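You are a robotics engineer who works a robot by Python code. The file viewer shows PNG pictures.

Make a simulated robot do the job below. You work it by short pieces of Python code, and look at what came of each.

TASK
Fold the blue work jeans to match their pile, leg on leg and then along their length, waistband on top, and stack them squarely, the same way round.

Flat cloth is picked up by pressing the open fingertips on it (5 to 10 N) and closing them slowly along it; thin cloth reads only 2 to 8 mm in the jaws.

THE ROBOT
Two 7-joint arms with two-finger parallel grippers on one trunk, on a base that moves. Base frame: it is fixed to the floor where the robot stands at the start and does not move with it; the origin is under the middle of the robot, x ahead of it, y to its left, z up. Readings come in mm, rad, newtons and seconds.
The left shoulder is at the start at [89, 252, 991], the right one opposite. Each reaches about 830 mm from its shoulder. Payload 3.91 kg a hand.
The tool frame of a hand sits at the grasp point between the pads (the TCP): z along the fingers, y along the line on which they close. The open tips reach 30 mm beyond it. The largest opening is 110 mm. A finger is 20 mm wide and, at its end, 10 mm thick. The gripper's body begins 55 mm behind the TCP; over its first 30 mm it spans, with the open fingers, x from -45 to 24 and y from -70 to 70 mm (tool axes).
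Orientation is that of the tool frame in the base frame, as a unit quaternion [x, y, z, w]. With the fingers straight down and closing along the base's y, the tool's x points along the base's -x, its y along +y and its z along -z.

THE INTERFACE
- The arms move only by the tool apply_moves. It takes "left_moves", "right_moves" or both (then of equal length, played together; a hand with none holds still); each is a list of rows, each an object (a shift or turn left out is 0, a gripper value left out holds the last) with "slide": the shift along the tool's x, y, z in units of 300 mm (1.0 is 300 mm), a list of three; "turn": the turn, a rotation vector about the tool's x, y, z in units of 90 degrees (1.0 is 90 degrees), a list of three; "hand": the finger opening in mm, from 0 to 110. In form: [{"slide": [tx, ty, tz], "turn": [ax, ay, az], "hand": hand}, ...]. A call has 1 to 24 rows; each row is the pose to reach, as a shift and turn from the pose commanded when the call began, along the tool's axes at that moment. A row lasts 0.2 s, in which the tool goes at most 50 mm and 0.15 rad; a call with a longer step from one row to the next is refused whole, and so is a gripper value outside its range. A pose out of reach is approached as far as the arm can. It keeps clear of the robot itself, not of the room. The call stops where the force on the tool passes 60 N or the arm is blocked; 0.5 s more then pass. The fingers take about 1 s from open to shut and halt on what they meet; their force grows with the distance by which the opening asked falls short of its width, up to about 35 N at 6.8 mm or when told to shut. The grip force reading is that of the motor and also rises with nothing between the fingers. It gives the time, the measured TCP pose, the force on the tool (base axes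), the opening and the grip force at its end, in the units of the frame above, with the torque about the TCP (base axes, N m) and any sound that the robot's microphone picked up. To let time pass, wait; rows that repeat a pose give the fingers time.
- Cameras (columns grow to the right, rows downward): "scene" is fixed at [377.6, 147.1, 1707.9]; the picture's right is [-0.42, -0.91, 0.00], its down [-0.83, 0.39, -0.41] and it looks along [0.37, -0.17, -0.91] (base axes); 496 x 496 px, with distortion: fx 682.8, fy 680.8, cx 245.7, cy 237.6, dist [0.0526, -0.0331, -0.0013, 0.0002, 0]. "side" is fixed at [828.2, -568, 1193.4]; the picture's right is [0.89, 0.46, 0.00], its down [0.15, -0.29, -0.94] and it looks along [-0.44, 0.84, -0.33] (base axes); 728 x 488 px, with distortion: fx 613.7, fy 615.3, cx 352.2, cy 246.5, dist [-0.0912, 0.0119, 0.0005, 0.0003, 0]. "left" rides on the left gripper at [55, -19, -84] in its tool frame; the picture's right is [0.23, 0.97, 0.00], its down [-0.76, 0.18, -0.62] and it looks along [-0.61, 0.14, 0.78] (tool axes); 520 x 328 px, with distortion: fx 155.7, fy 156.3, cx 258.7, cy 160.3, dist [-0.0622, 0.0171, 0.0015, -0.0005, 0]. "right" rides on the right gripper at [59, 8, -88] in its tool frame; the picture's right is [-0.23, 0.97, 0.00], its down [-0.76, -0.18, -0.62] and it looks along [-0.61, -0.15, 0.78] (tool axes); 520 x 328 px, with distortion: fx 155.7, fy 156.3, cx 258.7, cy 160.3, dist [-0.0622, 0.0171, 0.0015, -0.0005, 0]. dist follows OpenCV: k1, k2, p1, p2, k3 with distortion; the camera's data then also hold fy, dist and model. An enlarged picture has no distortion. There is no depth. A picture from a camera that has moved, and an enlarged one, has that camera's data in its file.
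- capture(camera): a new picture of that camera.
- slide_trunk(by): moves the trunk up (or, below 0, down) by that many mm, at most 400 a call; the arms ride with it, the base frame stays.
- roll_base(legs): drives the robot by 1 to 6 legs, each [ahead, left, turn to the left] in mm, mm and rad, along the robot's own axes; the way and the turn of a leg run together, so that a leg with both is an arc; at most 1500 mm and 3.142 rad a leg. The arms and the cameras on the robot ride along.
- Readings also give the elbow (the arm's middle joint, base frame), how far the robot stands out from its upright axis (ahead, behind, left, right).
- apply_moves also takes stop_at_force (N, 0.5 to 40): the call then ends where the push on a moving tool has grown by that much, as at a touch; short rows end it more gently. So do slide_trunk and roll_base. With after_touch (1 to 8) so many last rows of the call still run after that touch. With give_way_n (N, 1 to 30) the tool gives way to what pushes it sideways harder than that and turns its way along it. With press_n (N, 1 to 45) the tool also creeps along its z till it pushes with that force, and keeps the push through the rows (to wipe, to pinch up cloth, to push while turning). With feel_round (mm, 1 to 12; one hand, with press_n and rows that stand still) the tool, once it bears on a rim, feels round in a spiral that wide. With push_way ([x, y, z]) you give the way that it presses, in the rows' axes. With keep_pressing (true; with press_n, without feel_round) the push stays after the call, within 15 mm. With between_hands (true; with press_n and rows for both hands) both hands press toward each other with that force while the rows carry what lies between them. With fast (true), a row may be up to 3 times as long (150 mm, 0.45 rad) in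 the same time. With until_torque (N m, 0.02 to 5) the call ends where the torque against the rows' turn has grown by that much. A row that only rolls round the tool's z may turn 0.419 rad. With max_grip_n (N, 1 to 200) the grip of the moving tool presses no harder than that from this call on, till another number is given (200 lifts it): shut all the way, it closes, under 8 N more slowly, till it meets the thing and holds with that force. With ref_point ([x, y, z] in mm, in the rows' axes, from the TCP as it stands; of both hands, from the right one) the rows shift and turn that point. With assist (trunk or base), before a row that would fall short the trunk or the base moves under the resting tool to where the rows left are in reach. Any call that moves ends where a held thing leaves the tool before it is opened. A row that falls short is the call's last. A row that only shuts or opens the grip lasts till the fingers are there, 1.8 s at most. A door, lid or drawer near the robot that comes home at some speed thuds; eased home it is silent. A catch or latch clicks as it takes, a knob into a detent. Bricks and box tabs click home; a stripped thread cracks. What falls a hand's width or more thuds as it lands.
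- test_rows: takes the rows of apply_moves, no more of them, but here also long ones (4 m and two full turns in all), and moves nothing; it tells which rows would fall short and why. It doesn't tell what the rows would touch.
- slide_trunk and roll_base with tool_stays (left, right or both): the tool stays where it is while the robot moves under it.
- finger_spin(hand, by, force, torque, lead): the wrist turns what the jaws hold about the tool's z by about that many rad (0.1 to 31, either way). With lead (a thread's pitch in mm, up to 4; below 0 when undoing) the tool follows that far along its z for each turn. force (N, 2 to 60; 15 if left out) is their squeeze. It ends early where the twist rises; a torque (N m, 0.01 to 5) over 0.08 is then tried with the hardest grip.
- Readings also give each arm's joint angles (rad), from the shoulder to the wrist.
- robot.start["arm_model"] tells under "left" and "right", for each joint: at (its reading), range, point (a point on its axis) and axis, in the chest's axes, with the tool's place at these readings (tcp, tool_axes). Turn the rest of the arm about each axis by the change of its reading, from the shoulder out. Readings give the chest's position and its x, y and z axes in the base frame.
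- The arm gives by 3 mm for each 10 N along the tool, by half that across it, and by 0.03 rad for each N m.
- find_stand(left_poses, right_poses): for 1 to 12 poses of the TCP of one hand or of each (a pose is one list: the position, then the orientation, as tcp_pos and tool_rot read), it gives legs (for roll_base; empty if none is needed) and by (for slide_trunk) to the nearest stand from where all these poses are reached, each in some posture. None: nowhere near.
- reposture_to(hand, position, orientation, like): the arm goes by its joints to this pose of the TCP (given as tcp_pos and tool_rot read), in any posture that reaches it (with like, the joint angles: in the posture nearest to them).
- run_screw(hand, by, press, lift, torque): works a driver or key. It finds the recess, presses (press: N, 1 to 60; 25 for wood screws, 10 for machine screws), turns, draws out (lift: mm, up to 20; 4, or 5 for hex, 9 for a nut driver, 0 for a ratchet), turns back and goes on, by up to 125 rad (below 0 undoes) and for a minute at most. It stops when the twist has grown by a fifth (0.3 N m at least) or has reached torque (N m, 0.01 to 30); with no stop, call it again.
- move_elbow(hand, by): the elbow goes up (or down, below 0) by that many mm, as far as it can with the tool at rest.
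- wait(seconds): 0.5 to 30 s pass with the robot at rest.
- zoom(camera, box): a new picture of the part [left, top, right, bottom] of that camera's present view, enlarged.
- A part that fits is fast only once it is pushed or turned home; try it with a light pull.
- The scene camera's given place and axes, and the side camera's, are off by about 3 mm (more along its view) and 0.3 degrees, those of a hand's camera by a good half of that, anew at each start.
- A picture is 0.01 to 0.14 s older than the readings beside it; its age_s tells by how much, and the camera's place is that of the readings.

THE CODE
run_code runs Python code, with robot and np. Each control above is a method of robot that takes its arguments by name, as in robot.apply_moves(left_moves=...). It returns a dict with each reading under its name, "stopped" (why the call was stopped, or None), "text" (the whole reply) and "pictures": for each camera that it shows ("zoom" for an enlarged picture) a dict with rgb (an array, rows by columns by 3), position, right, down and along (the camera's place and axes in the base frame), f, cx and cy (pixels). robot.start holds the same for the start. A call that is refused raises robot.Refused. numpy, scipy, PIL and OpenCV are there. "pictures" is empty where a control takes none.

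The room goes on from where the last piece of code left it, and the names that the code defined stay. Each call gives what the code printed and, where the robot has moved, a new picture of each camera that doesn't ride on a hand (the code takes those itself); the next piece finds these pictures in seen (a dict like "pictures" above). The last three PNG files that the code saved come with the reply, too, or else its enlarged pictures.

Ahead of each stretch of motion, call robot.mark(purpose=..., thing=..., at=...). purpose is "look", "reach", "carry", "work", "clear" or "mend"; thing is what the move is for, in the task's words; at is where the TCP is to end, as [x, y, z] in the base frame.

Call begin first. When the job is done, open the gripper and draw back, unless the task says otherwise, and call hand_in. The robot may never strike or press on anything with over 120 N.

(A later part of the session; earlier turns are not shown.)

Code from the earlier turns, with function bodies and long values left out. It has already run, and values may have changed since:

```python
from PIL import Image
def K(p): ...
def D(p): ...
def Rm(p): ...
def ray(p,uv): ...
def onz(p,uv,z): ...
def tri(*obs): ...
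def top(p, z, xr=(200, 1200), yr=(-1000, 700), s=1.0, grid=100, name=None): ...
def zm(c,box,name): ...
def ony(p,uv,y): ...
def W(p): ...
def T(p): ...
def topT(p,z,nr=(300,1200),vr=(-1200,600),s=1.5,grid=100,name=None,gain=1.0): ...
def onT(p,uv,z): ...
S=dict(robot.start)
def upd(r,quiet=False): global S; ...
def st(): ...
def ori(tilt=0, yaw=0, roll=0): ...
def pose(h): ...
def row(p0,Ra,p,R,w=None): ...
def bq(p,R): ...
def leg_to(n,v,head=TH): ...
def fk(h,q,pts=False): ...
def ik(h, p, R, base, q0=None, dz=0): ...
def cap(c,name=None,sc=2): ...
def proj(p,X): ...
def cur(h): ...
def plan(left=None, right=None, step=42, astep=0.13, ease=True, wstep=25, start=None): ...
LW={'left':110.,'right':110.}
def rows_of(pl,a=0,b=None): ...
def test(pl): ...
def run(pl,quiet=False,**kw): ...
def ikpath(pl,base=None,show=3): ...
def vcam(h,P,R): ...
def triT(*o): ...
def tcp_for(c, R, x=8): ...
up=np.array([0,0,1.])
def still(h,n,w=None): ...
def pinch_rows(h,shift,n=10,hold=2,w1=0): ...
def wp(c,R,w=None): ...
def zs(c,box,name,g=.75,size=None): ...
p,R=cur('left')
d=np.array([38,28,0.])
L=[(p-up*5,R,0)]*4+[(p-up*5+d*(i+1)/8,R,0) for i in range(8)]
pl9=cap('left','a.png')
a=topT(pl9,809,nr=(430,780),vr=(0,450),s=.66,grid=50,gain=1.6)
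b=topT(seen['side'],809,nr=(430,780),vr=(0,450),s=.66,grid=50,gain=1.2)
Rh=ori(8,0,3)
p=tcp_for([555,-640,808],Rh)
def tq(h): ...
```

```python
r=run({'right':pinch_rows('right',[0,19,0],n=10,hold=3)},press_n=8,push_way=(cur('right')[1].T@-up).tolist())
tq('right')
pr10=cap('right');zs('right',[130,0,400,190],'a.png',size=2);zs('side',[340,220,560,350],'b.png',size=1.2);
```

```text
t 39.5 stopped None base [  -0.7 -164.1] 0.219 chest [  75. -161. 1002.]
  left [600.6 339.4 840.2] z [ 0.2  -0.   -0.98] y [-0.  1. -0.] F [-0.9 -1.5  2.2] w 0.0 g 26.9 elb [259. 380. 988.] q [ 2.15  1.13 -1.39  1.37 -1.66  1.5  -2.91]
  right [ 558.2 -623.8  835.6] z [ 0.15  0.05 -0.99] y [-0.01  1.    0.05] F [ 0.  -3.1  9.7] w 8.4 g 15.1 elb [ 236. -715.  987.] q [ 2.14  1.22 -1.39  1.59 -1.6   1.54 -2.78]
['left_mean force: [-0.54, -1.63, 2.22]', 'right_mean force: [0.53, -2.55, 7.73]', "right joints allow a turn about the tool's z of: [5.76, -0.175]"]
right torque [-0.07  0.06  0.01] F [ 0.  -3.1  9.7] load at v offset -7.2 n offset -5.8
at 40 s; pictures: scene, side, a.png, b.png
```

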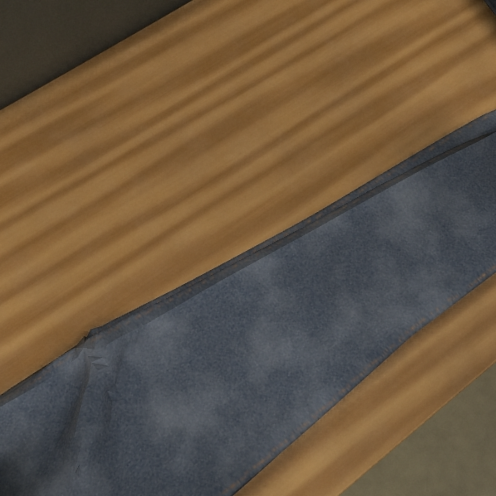

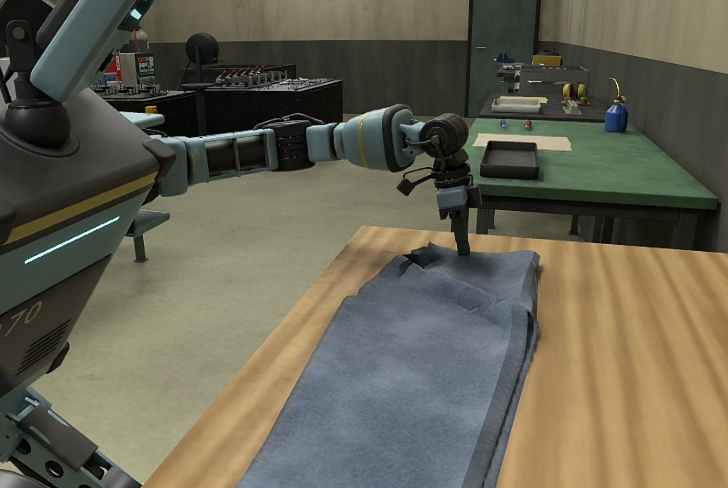

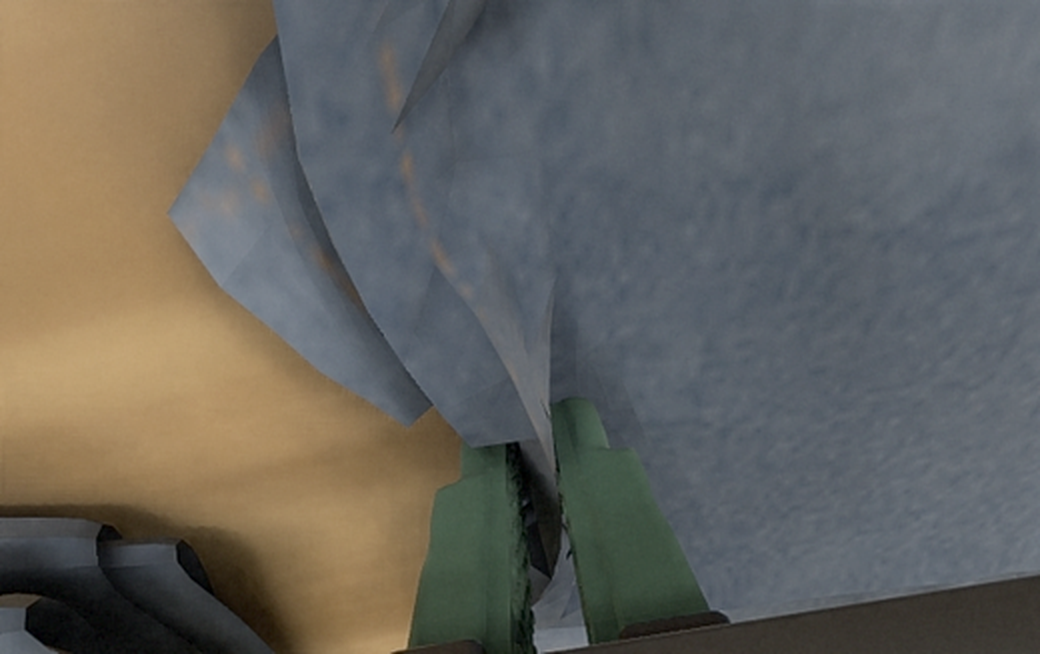

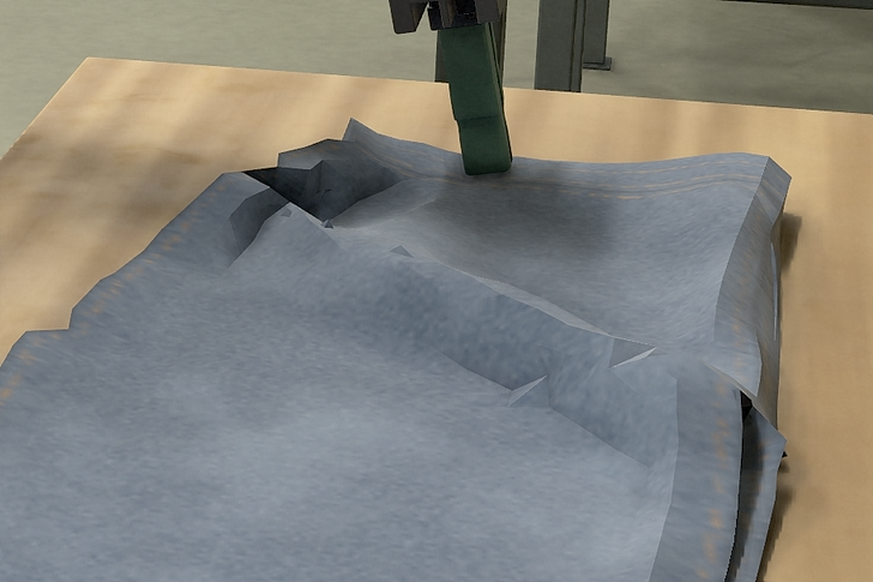

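```python
Rw=ori(12,8,-3)
pl=plan(right=[wp([555,-608,865],ori(9,0,6)),wp([556,-545,940],ori(11,0,4))],left=[wp([606,334,835],ori(12,2),20),wp([630,322,850],Rw,70)],step=28)
test(pl)
robot.mark(purpose='work',thing='hems of the jeans (fold up a third)',at=W(tcp_for([556,-175,825],ori(15,0,-30))).tolist())
run(pl)
pr11=cap('right','a.png');pl11=cap('left','b.png')
```

```text
7 rows: every row is in reach
t 41.5 stopped None base [  -0.7 -164.1] 0.219 chest [  76. -161. 1002.]
  left [631.5 323.6 880.7] z [ 0.21 -0.02 -0.98] y [-0.12  0.99 -0.05] F [-0.3 -0.3  0.1] w 69.6 g 0.0 elb [ 291.  358. 1001.] q [ 2.22  1.01 -1.36  1.22 -1.66  1.58 -2.81]
  right [ 558.9 -545.9  966.9] z [ 0.19  0.07 -0.98] y [-0.02  1.    0.07] F [ 0.1  0.2 -0.5] w 8.4 g 14.3 elb [ 274. -691. 1029.] q [ 2.37  1.08 -1.3   1.63 -1.51  1.78 -2.57]
["left joints allow a turn about the tool's z of: [0.175, -5.76]", "right joints allow a turn about the tool's z of: [5.585, -0.349]"]
at 42 s; pictures: scene, side, a.png, b.png
```

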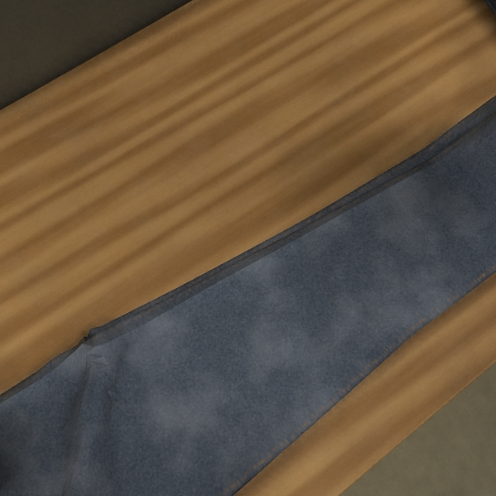

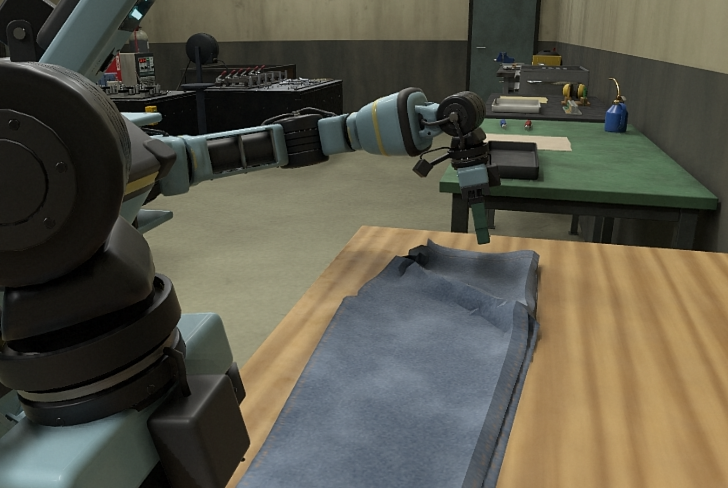

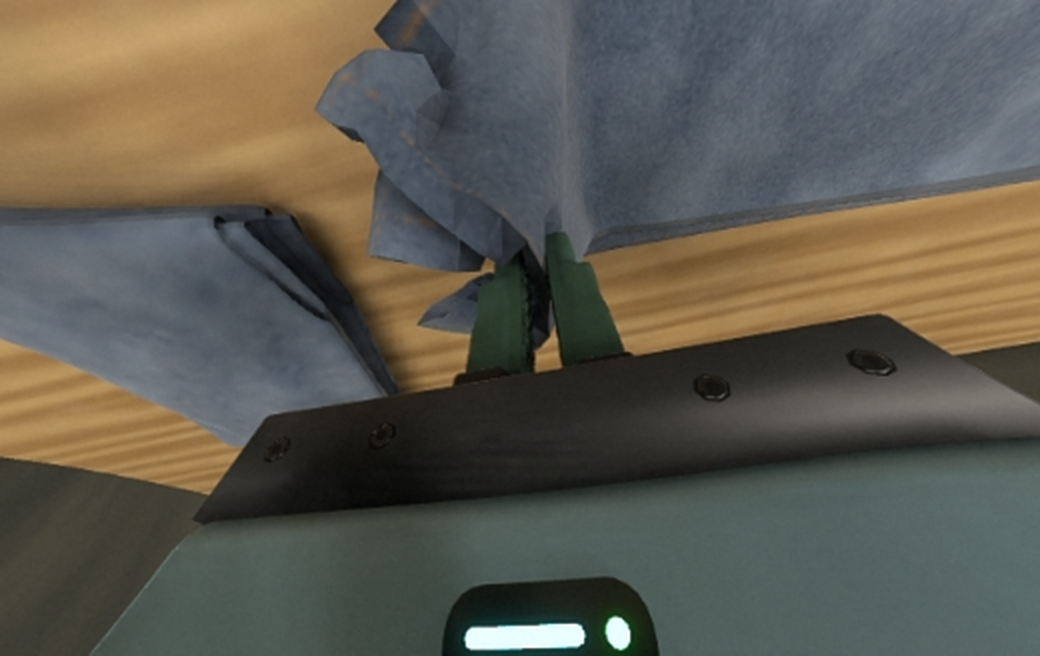

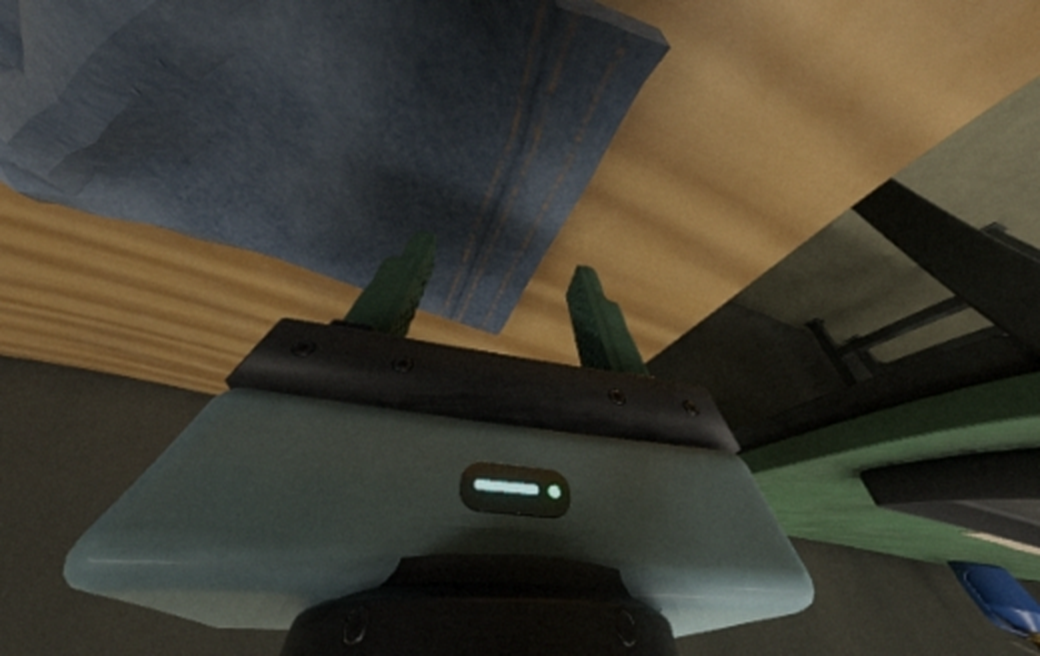

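```python
pl=plan(right=[wp([558,-460,990],ori(15,0,-5)),wp([560,-360,1000],ori(18,0,-16)),wp([562,-260,955],ori(20,0,-28)),wp([563,-200,885],ori(20,0,-36))],step=34)
test(pl);run(pl)
pr12=cap('right','a.png')
topT(seen['scene'],812,nr=(380,800),vr=(-700,300),s=1,grid=50,gain=1.5,name='b.png');
```

```text
14 rows: every row is in reach
t 44.9 stopped None base [  -0.7 -164. ] 0.219 chest [  76. -161. 1003.]
  left [632.1 323.5 879.8] z [ 0.21 -0.02 -0.98] y [-0.12  0.99 -0.05] F [ 0.2 -0.2  0.3] w 69.6 g 0.0 elb [ 291.  358. 1001.] q [ 2.22  1.01 -1.36  1.22 -1.66  1.57 -2.82]
  right [ 561.9 -181.1  907.5] z [ 0.27 -0.58 -0.76] y [ 0.2   0.81 -0.55] F [ 0.3 -0.2 -0.1] w 7.6 g 11.2 elb [ 395. -348. 1120.] q [ 2.64 -0.11 -1.96  1.32 -1.49  1.82 -1.76]
["right joints allow a turn about the tool's z of: [4.712, -1.222]"]
at 45 s; pictures: scene, side, a.png, b.png
```

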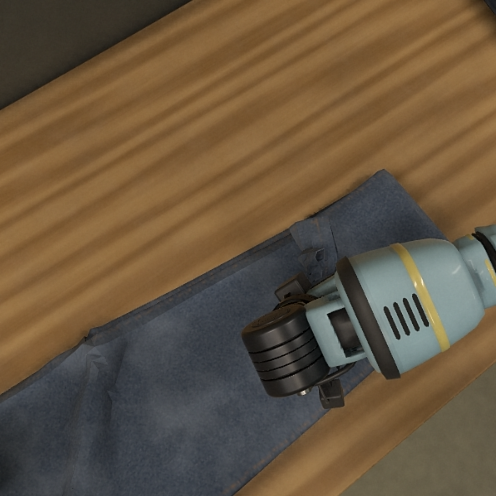

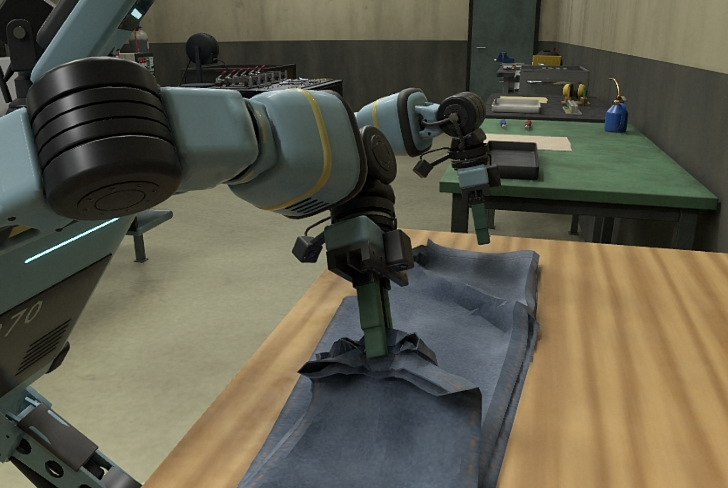

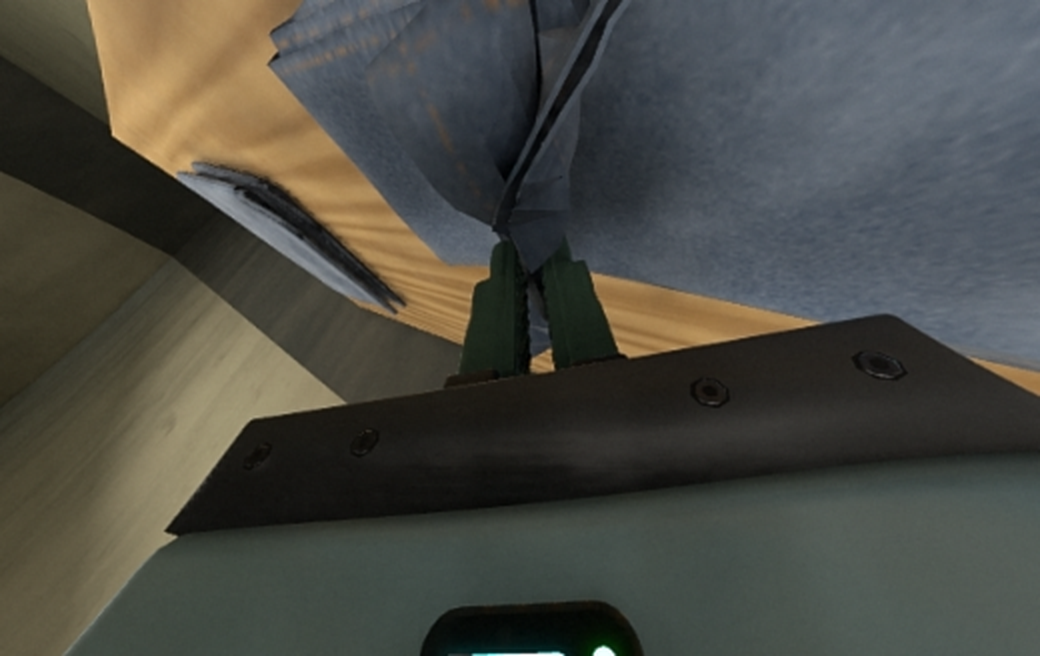

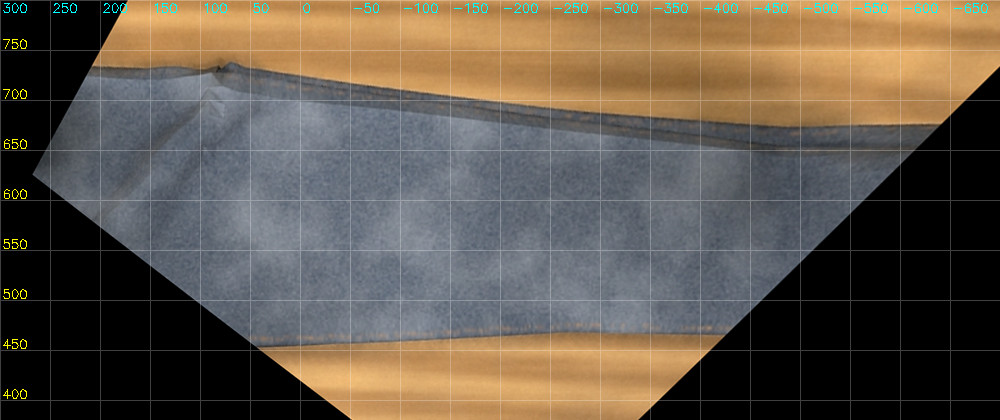

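```python
topT(cap('scene'),815,nr=(380,800),vr=(-700,300),s=1,grid=50,gain=1.5,name='a.png');
zs('side',[250,290,520,488],'b.png',size=1.4);
print(onT(pr12,(272/2,62/2),815),onT(pr12,(442/2,262/2),815))
```

```text
[ 476.2 -408.9  815. ] [ 694.  -425.7  815. ]
at 45 s; pictures: a.png, b.png
```

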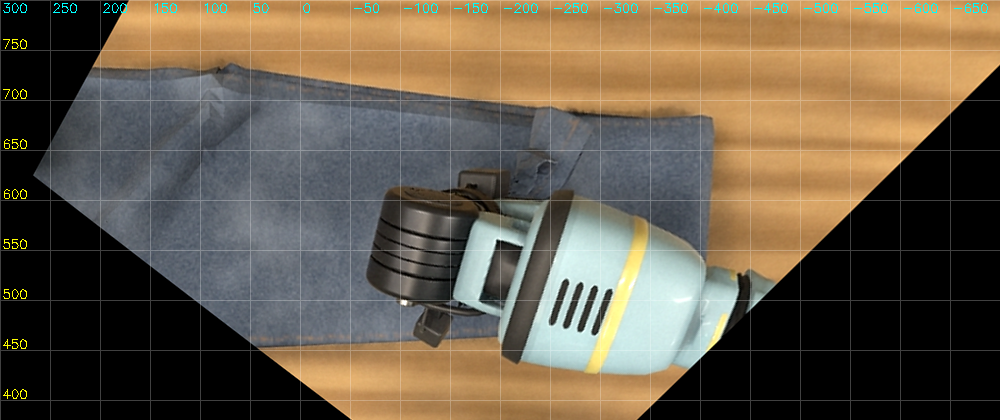

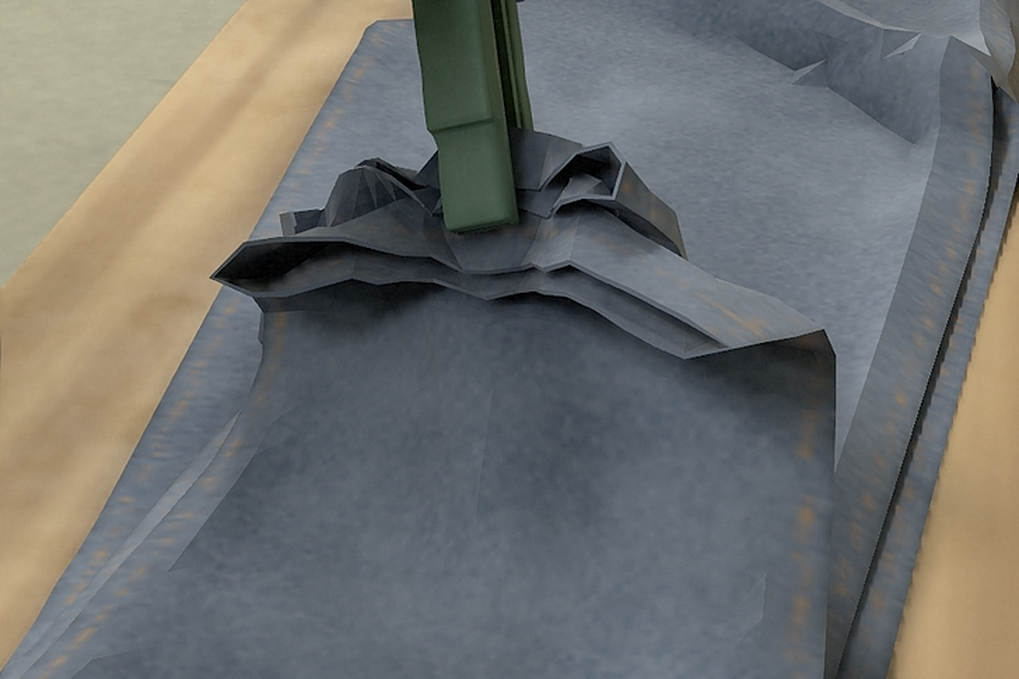

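```python
R1=ori(22,0,-33)
pl=plan(right=[wp([564,-155,860],ori(21,0,-35)),wp([565,-122,829],R1)],step=22)
test(pl)
pl_b=plan(right=[wp([565,-118,829],R1,18),wp([565,-75,834],ori(22,0,-24),28),wp([560,-70,900],ori(20,0,-15),50),wp([540,-260,990],ori(15,0,0),70)],step=36,start={'right':pl['right'][-1][:2]})
test({'right':pl['right']+pl_b['right']})
run(pl)
topT(cap('scene'),815,nr=(380,800),vr=(-700,300),s=1,grid=50,gain=1.5,name='a.png');
zs('side',[250,290,520,488],'b.png',size=1.4);
```

```text
6 rows: right hand would fall short: row 3, 4, 5, 6 (row 3: the arm would meet the robot's body; short by 18.0 mm and 0.017 rad; the last pose is in reach with the trunk moved by 100.0 mm; with assist the robot looks for a place from which the rows are in reach)
18 rows: right hand would fall short: row 3, 4, 5, 6, 7, 8, 9, 10, 11 (row 3: the arm would meet the robot's body; short by 18.0 mm and 0.017 rad; another posture of the arm reaches the last pose; with assist the robot looks for a place from which the rows are in reach)
t 46.4 stopped None base [  -0.7 -164.1] 0.219 chest [  75. -161. 1004.]
  left [631.8 323.5 880.3] z [ 0.22 -0.02 -0.98] y [-0.12  0.99 -0.05] F [-0.1 -0.2  0.5] w 69.6 g 0.1 elb [ 290.  358. 1002.] q [ 2.22  1.01 -1.36  1.22 -1.66  1.57 -2.82]
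  right [ 562.5 -154.7  894.7] z [ 0.28 -0.58 -0.77] y [ 0.2   0.82 -0.54] F [-0.1 -0.5 -0.6] w 7.6 g 11.0 elb [ 396. -325. 1101.] q [ 2.58 -0.18 -1.93  1.22 -1.53  1.85 -1.76]
["right hand out of reach, approached as far as the arm can: row 3 (row 3: the arm would meet the robot's body; short by 18.0 mm and 0.017 rad)", "right joints allow a turn about the tool's z of: [0.0, -1.222]"]
at 47 s; pictures: scene, side, a.png, b.png
```

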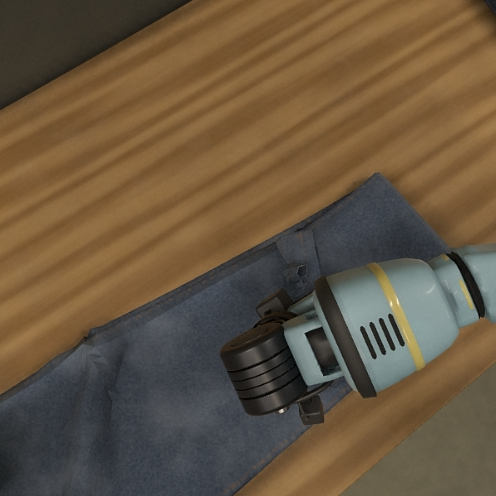

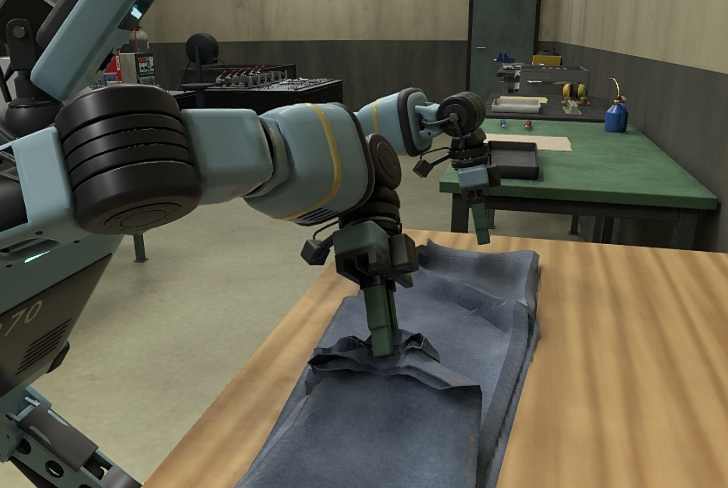

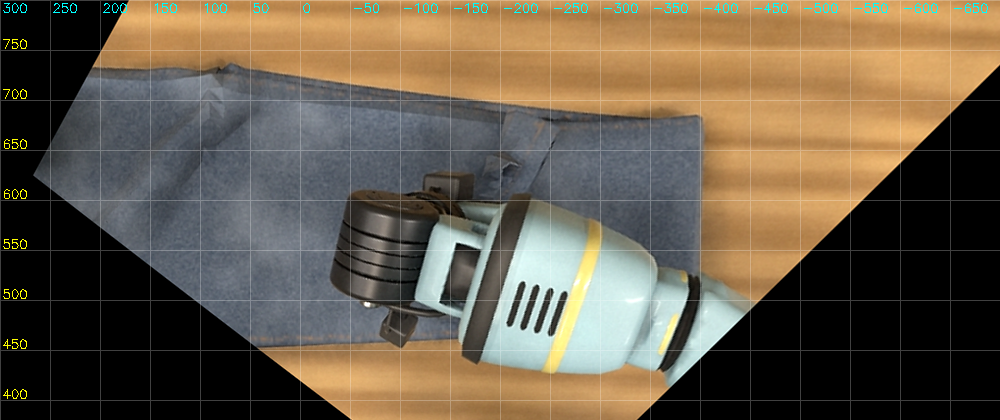

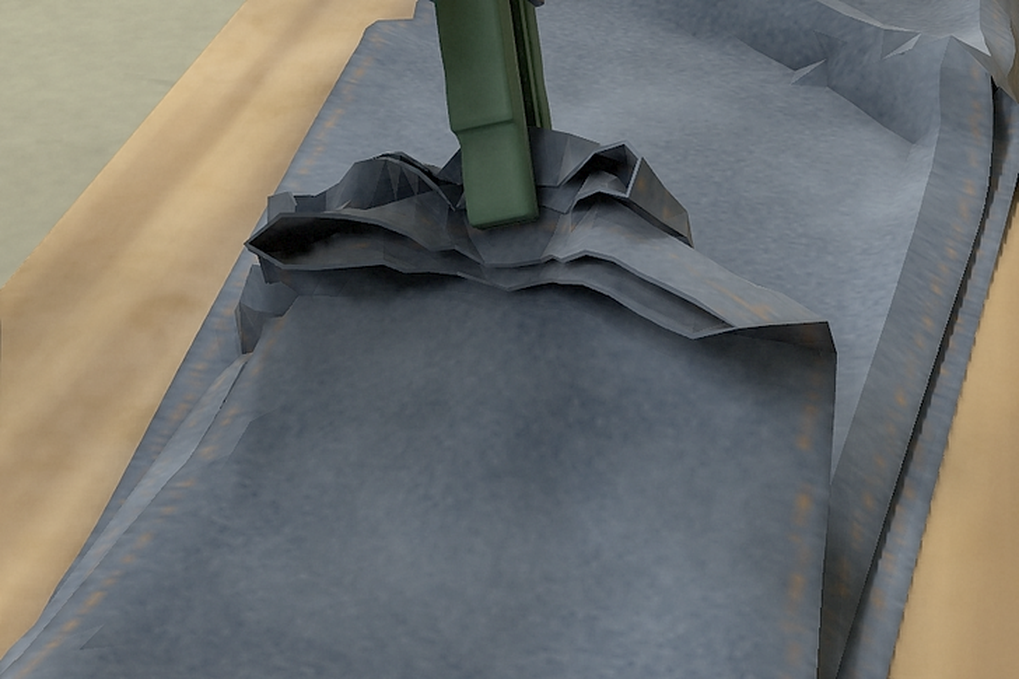

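```python
def test(pl,q=False):
    n=len(next(iter(pl.values())));k=int(np.ceil(n/24))
    sub={h:(L[k-1::k] if (n%k==0) else L[k-1::k]+[L[-1]])[-24:] for h,L in pl.items()}
    t=robot.test_rows(**rows_of(sub))['text'];ok='fall short' not in t
    if not q or not ok: print(n,'rows:',t[:260])
    return ok
def go(pl,**kw):
    assert test(pl,True),'out of reach'
    return run(pl,**kw)
for t,ro,ro2,yw in [(22,-24,-15,0),(15,-22,-12,0),(28,-25,-15,0),(22,-28,-20,10),(20,-18,-10,0)]:
    R1=ori(t,yw,ro)
    pl=plan(right=[wp([564,-150,853],ori(t,yw/2,(ro-35)/2)),wp([565,-122,829],R1)],step=22)
    pl_b=plan(right=[wp([565,-118,829],R1,18),wp([565,-75,834],ori(t,yw,ro2),28),wp([560,-70,900],ori(20,0,-5),50),wp([540,-260,990],ori(15,0,0),70)],step=36,start={'right':pl['right'][-1][:2]})
    print(t,ro,ro2,yw);test({'right':pl['right']+pl_b['right']})
```

```text
22 -24 -15 0
16 rows: every row is in reach
15 -22 -12 0
16 rows: every row is in reach
28 -25 -15 0
17 rows: every row is in reach
22 -28 -20 10
16 rows: every row is in reach
20 -18 -10 0
16 rows: every row is in reach
at 47 s; pictures: scene, side
```

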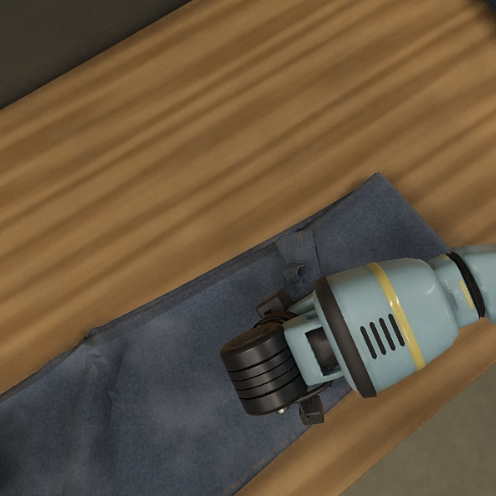

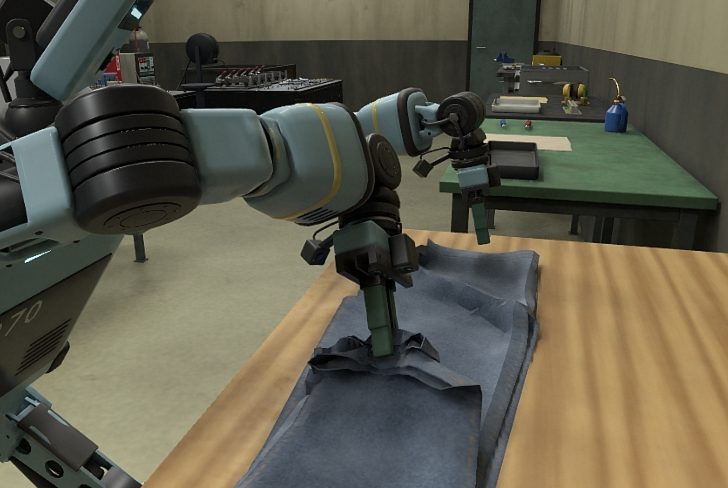

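```python
R1=ori(22,0,-24)
go(plan(right=[wp([564,-150,853],ori(22,0,-29)),wp([565,-123,829],R1)],step=22))
robot.mark(purpose='clear',thing='hems of the jeans',at=W([540,-160,980]).tolist())
go(plan(right=[wp([565,-119,829],R1,18),wp([565,-75,834],ori(22,0,-15),28),wp([558,-75,900],ori(20,0,-5),45),wp([535,-200,965],ori(15,0,0),70)],step=36))
topT(cap('scene'),815,nr=(380,800),vr=(-700,300),s=1,grid=50,gain=1.5,name='a.png');
zs('side',[250,240,560,488],'b.png',size=1.4);pr13=cap('right','c.png')
```

```text
t 48.8 stopped None base [  -0.7 -164.1] 0.219 chest [  75. -161. 1005.]
  left [631.6 323.6 880.2] z [ 0.21 -0.02 -0.98] y [-0.12  0.99 -0.05] F [ 0.1 -0.1  0.3] w 69.6 g 0.1 elb [ 290.  358. 1002.] q [ 2.22  1.01 -1.36  1.22 -1.66  1.57 -2.82]
  right [ 561.9 -110.3  857. ] z [ 0.35 -0.41 -0.85] y [ 0.15  0.91 -0.38] F [ 0.2 -0.7 -0.1] w 7.6 g 11.7 elb [ 406. -324. 1066.] q [ 2.45 -0.18 -1.82  1.25 -1.68  1.73 -1.69]
["right joints allow a turn about the tool's z of: [4.712, -0.349]"]
t 52.4 stopped None base [  -0.7 -164. ] 0.219 chest [  75. -161. 1004.]
  left [631.8 323.7 880. ] z [ 0.21 -0.02 -0.98] y [-0.12  0.99 -0.05] F [0.1 0.2 0.1] w 69.6 g 0.1 elb [ 290.  358. 1002.] q [ 2.22  1.01 -1.36  1.22 -1.66  1.57 -2.82]
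  right [ 534.3 -199.8  995.4] z [ 0.27  0.   -0.96] y [-0.01  1.    0.  ] F [0.  0.  0.3] w 70.2 g 0.0 elb [ 402. -486. 1095.] q [ 2.51  0.32 -1.4   1.64 -1.52  1.75 -1.82]
["right joints allow a turn about the tool's z of: [4.887, -1.047]"]
at 52 s; pictures: scene, side, a.png, b.png, c.png
```

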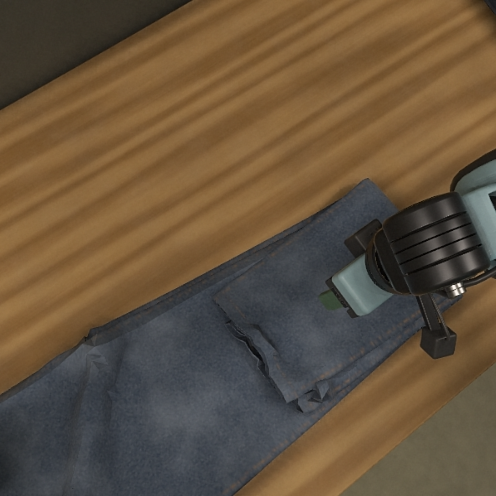

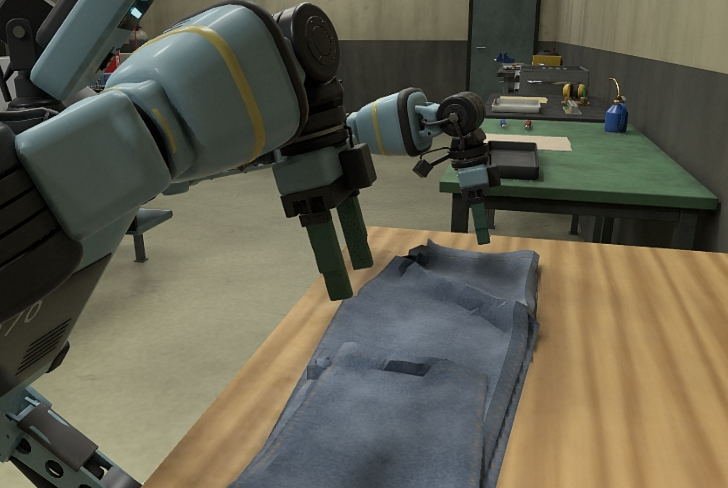

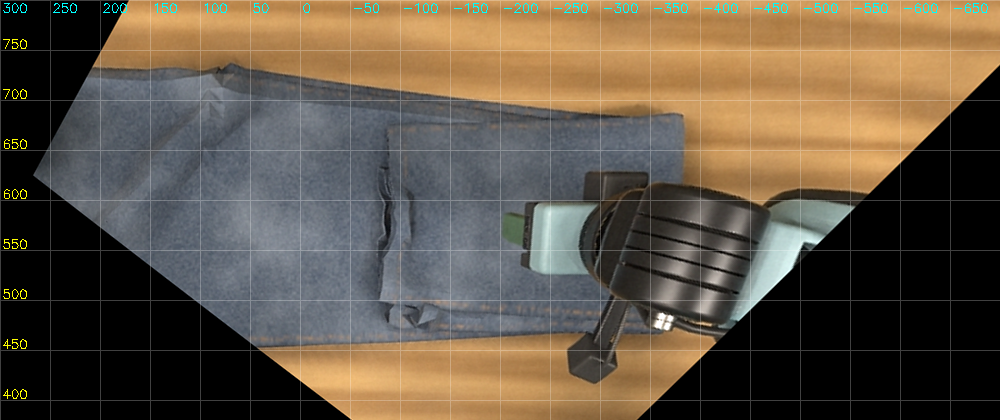

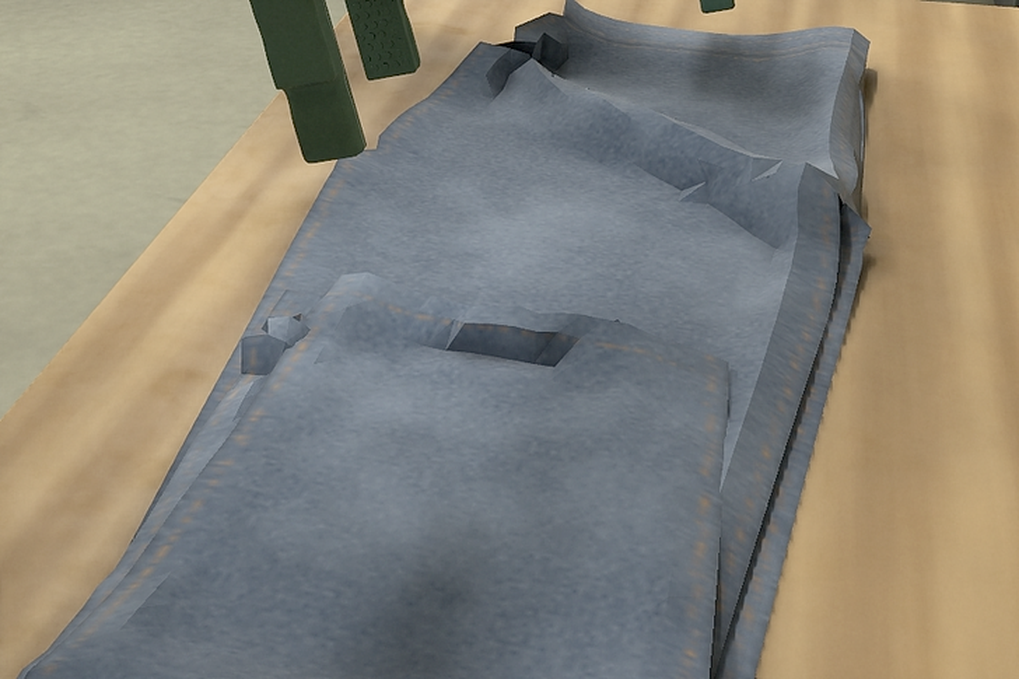

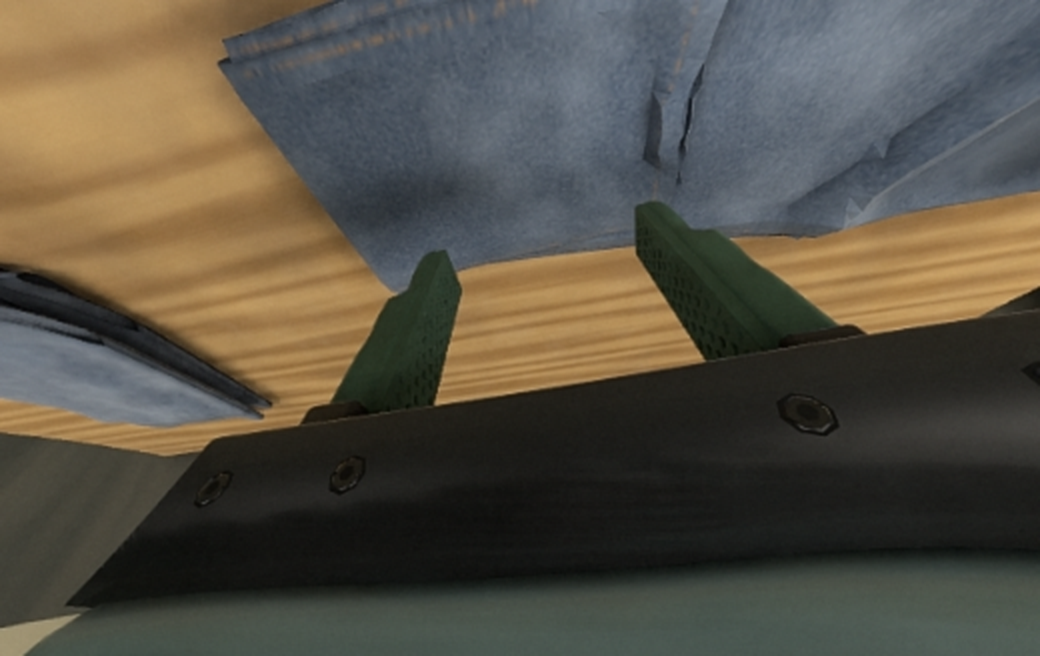

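```python
def tipc(c,R): return np.array(c,float)-R@np.array([0,0,30.])   # TCP for the middle of the tips' ends
print('waist edge',onT(pl11,(668/2,46/2),815),onT(pl11,(500/2,333/2),822),onT(pl11,(570/2,195/2),809))
Rw=ori(10,3,-4.5);W0=np.array([632,319,805.])
pl=plan(left=[(tipc(W0+[0,0,30],Rw),Rw,83),(tipc(W0+up*8,Rw),Rw,83)],right=[([500,-400,1000],ori(15,0),70),([470,-600,990],ori(15,0),70)],step=42)
test(pl)
print(robot.test_rows(left_moves=[row(*cur('left'),tipc(W0-up*3,Rw),Rw),row(*cur('left'),tipc(W0-up*3-[0,20,0],ori(10,3,-11)),ori(10,3,-11)),row(*cur('left'),[625,230,980],ori(12,3,-5)),row(*cur('left'),[620,130,1040],ori(15,0,5))])['text'])
```

```text
waist edge [535.3 353.1 815. ] [730.3 347.4 822. ] [608.7 348.2 809. ]
11 rows: every row is in reach
every row is in reach
at 52 s; pictures: scene, side
```

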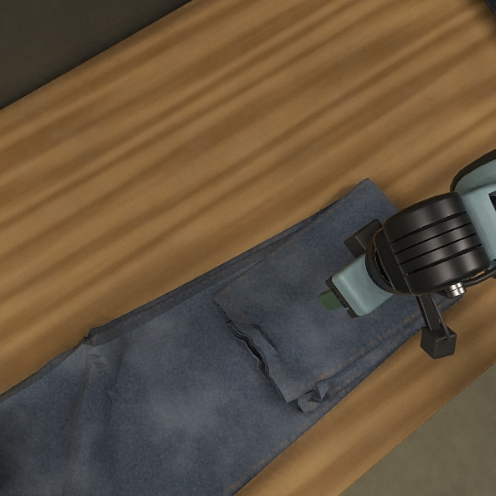

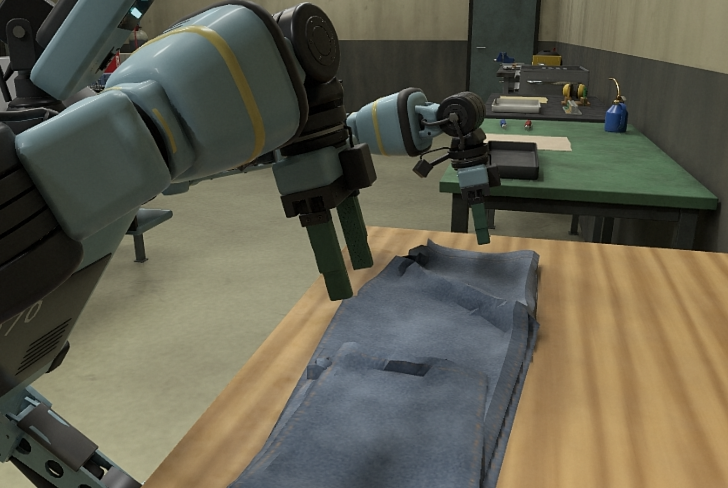

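```python
robot.mark(purpose='reach',thing='waistband of the jeans',at=W(tipc(W0,Rw)).tolist())
go(pl,quiet=True)
r=run({'left':[(tipc(W0+up*2,Rw),Rw,83)]*5},press_n=9,push_way=(cur('left')[1].T@-up).tolist())
tq('left')
pl14=cap('left');zs('left',[130,20,400,190],'a.png',g=.65,size=2);pr14=cap('right','b.png')
topT(cap('scene'),815,nr=(380,800),vr=(-700,300),s=1,grid=50,gain=1.5,name='c.png');
```

```text
t 56.3 stopped None base [  -0.7 -164. ] 0.219 chest [  75. -161. 1003.]
  left [627.3 321.1 835.4] z [ 0.18 -0.06 -0.98] y [-0.04  1.   -0.07] F [0.1 0.1 9.4] w 83.4 g 0.1 elb [288. 361. 984.] q [ 2.13  1.02 -1.36  1.23 -1.63  1.51 -2.9 ]
  right [ 470.3 -600.   989.7] z [ 0.26 -0.   -0.96] y [ 0.  1. -0.] F [0.1 0.2 0.3] w 70.2 g 0.0 elb [ 185. -732. 1024.] q [ 2.46  1.37 -1.29  1.91 -1.48  1.83 -2.58]
['left_mean force: [-0.05, 0.21, 9.8]', 'right_mean force: [0.13, 0.19, 0.2]', "left joints allow a turn about the tool's z of: [0.0, -5.934]"]
left torque [0.32 0.1  0.01] F [0.1 0.1 9.4] load at v offset 34.0 n offset -11.1
at 56 s; pictures: scene, side, a.png, b.png, c.png
```

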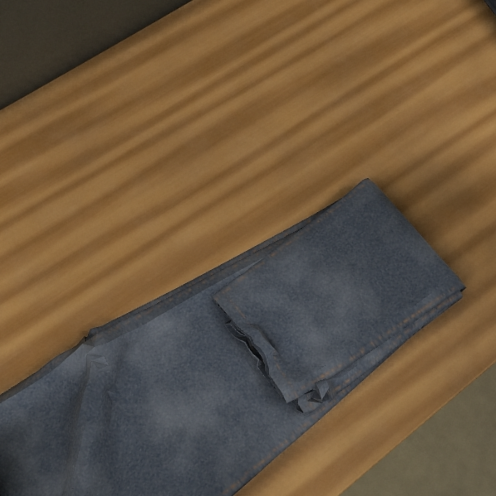

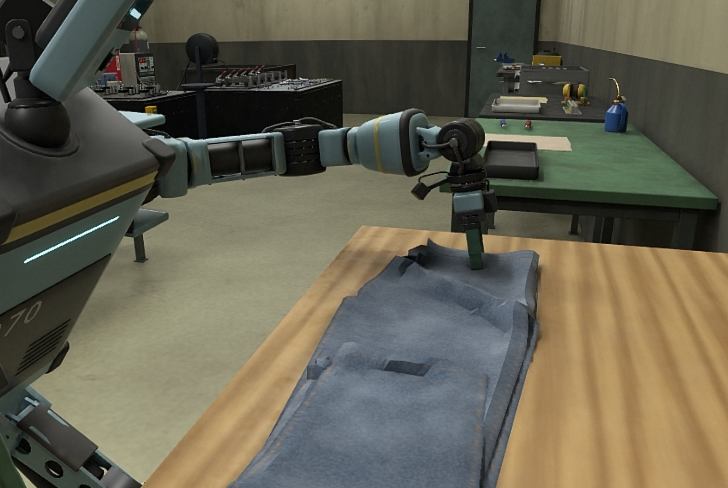

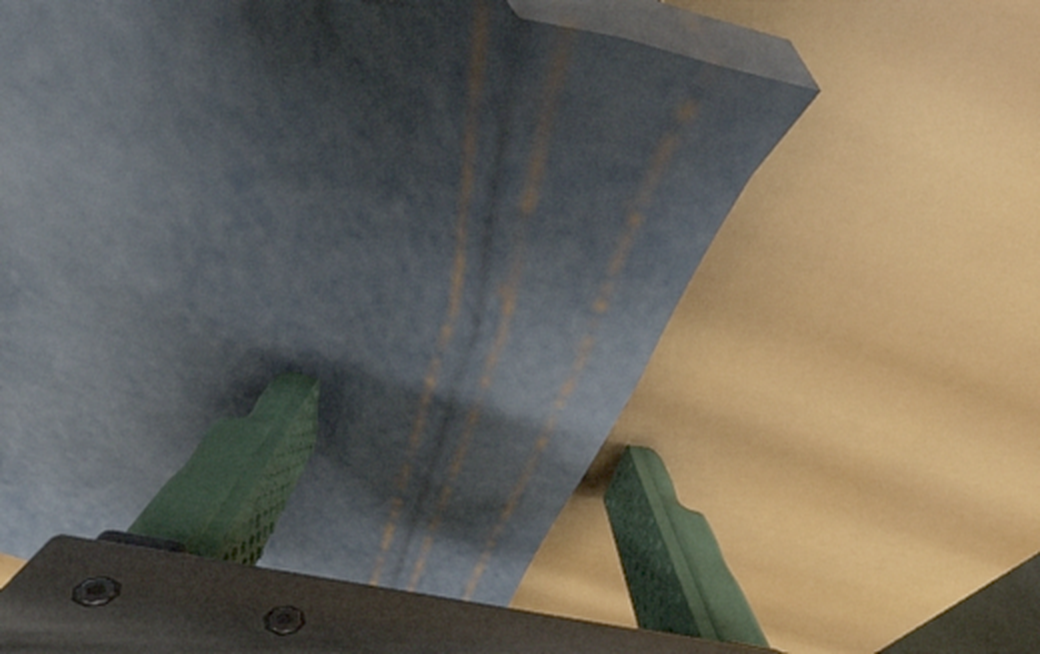

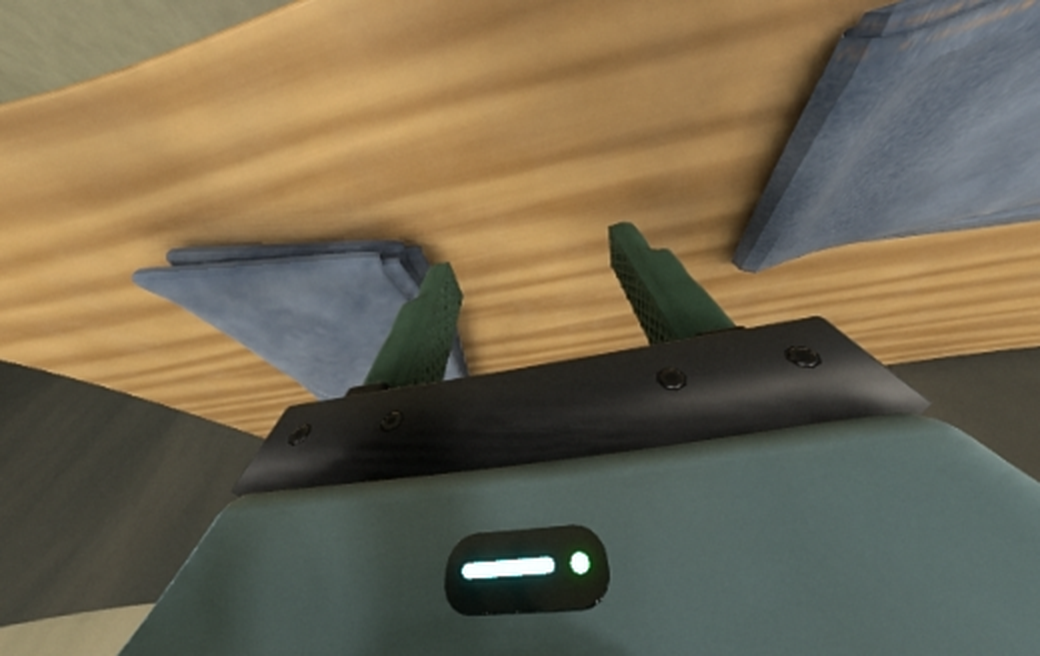

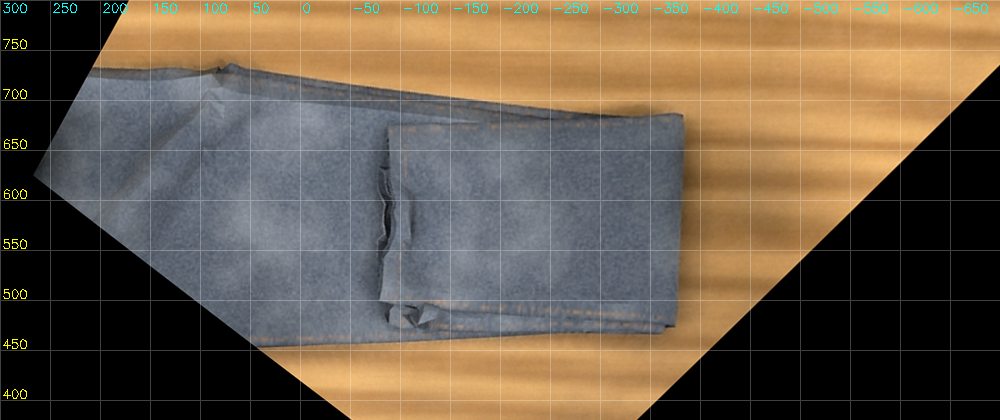

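```python
def scoop_rows(h,tilt,yaw,roll0,dh,inner_move,sgn,n=12,hold=3,cap=10):
    # sgn=+1: the outer finger is the one on the tool's +y side
    p,R=cur(h);c0=p+R@[0,0,30.];w0=LW[h];y=R[:,1]*[1,1,0];y=y/np.linalg.norm(y);L=[]
    for i in range(n+hold):
        f=min(1,(i+1)/n);w=w0*(1-f)
        ro=max(abs(roll0),min(cap,np.degrees(np.arcsin(min(1,dh/(w+10))))))
        Rn=ori(tilt,yaw,-sgn*ro)
        c=c0+y*sgn*(inner_move-w0/2)*f
        L.append((tipc(c,Rn),Rn,w))
    return L
L=scoop_rows('left',10,3,4.1,5.6,17,+1)
assert test({'left':L})
robot.mark(purpose='work',thing='waistband of the jeans (pinch)',at=W(L[-1][0]).tolist())
r=run({'left':L},press_n=9,push_way=(cur('left')[1].T@-up).tolist());tq('left')
zs('left',[130,20,400,190],'a.png',g=.65,size=2);zs('side',[340,220,560,350],'b.png',size=1.4);
```

```text
15 rows: every row is in reach
t 59.5 stopped None base [  -0.7 -164.1] 0.219 chest [  75. -161. 1003.]
  left [629.1 301.1 838.1] z [ 0.18 -0.18 -0.97] y [-0.02  0.98 -0.18] F [1.2 1.5 8.6] w 9.2 g 32.2 elb [291. 358. 980.] q [ 2.11  1.01 -1.32  1.2  -1.54  1.51 -2.92]
  right [ 470.4 -599.9  989.8] z [ 0.26 -0.   -0.96] y [ 0.  1. -0.] F [0.  0.2 0.2] w 70.2 g 0.1 elb [ 185. -732. 1024.] q [ 2.46  1.36 -1.29  1.91 -1.48  1.83 -2.58]
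['left_mean force: [0.55, 2.17, 9.55]', 'right_mean force: [0.03, 0.18, 0.39]', "left joints allow a turn about the tool's z of: [0.0, -5.934]"]
left torque [-0.01  0.03 -0.04] F [1.2 1.5 8.6] load at v offset -1.5 n offset -3.9
at 60 s; pictures: scene, side, a.png, b.png
```

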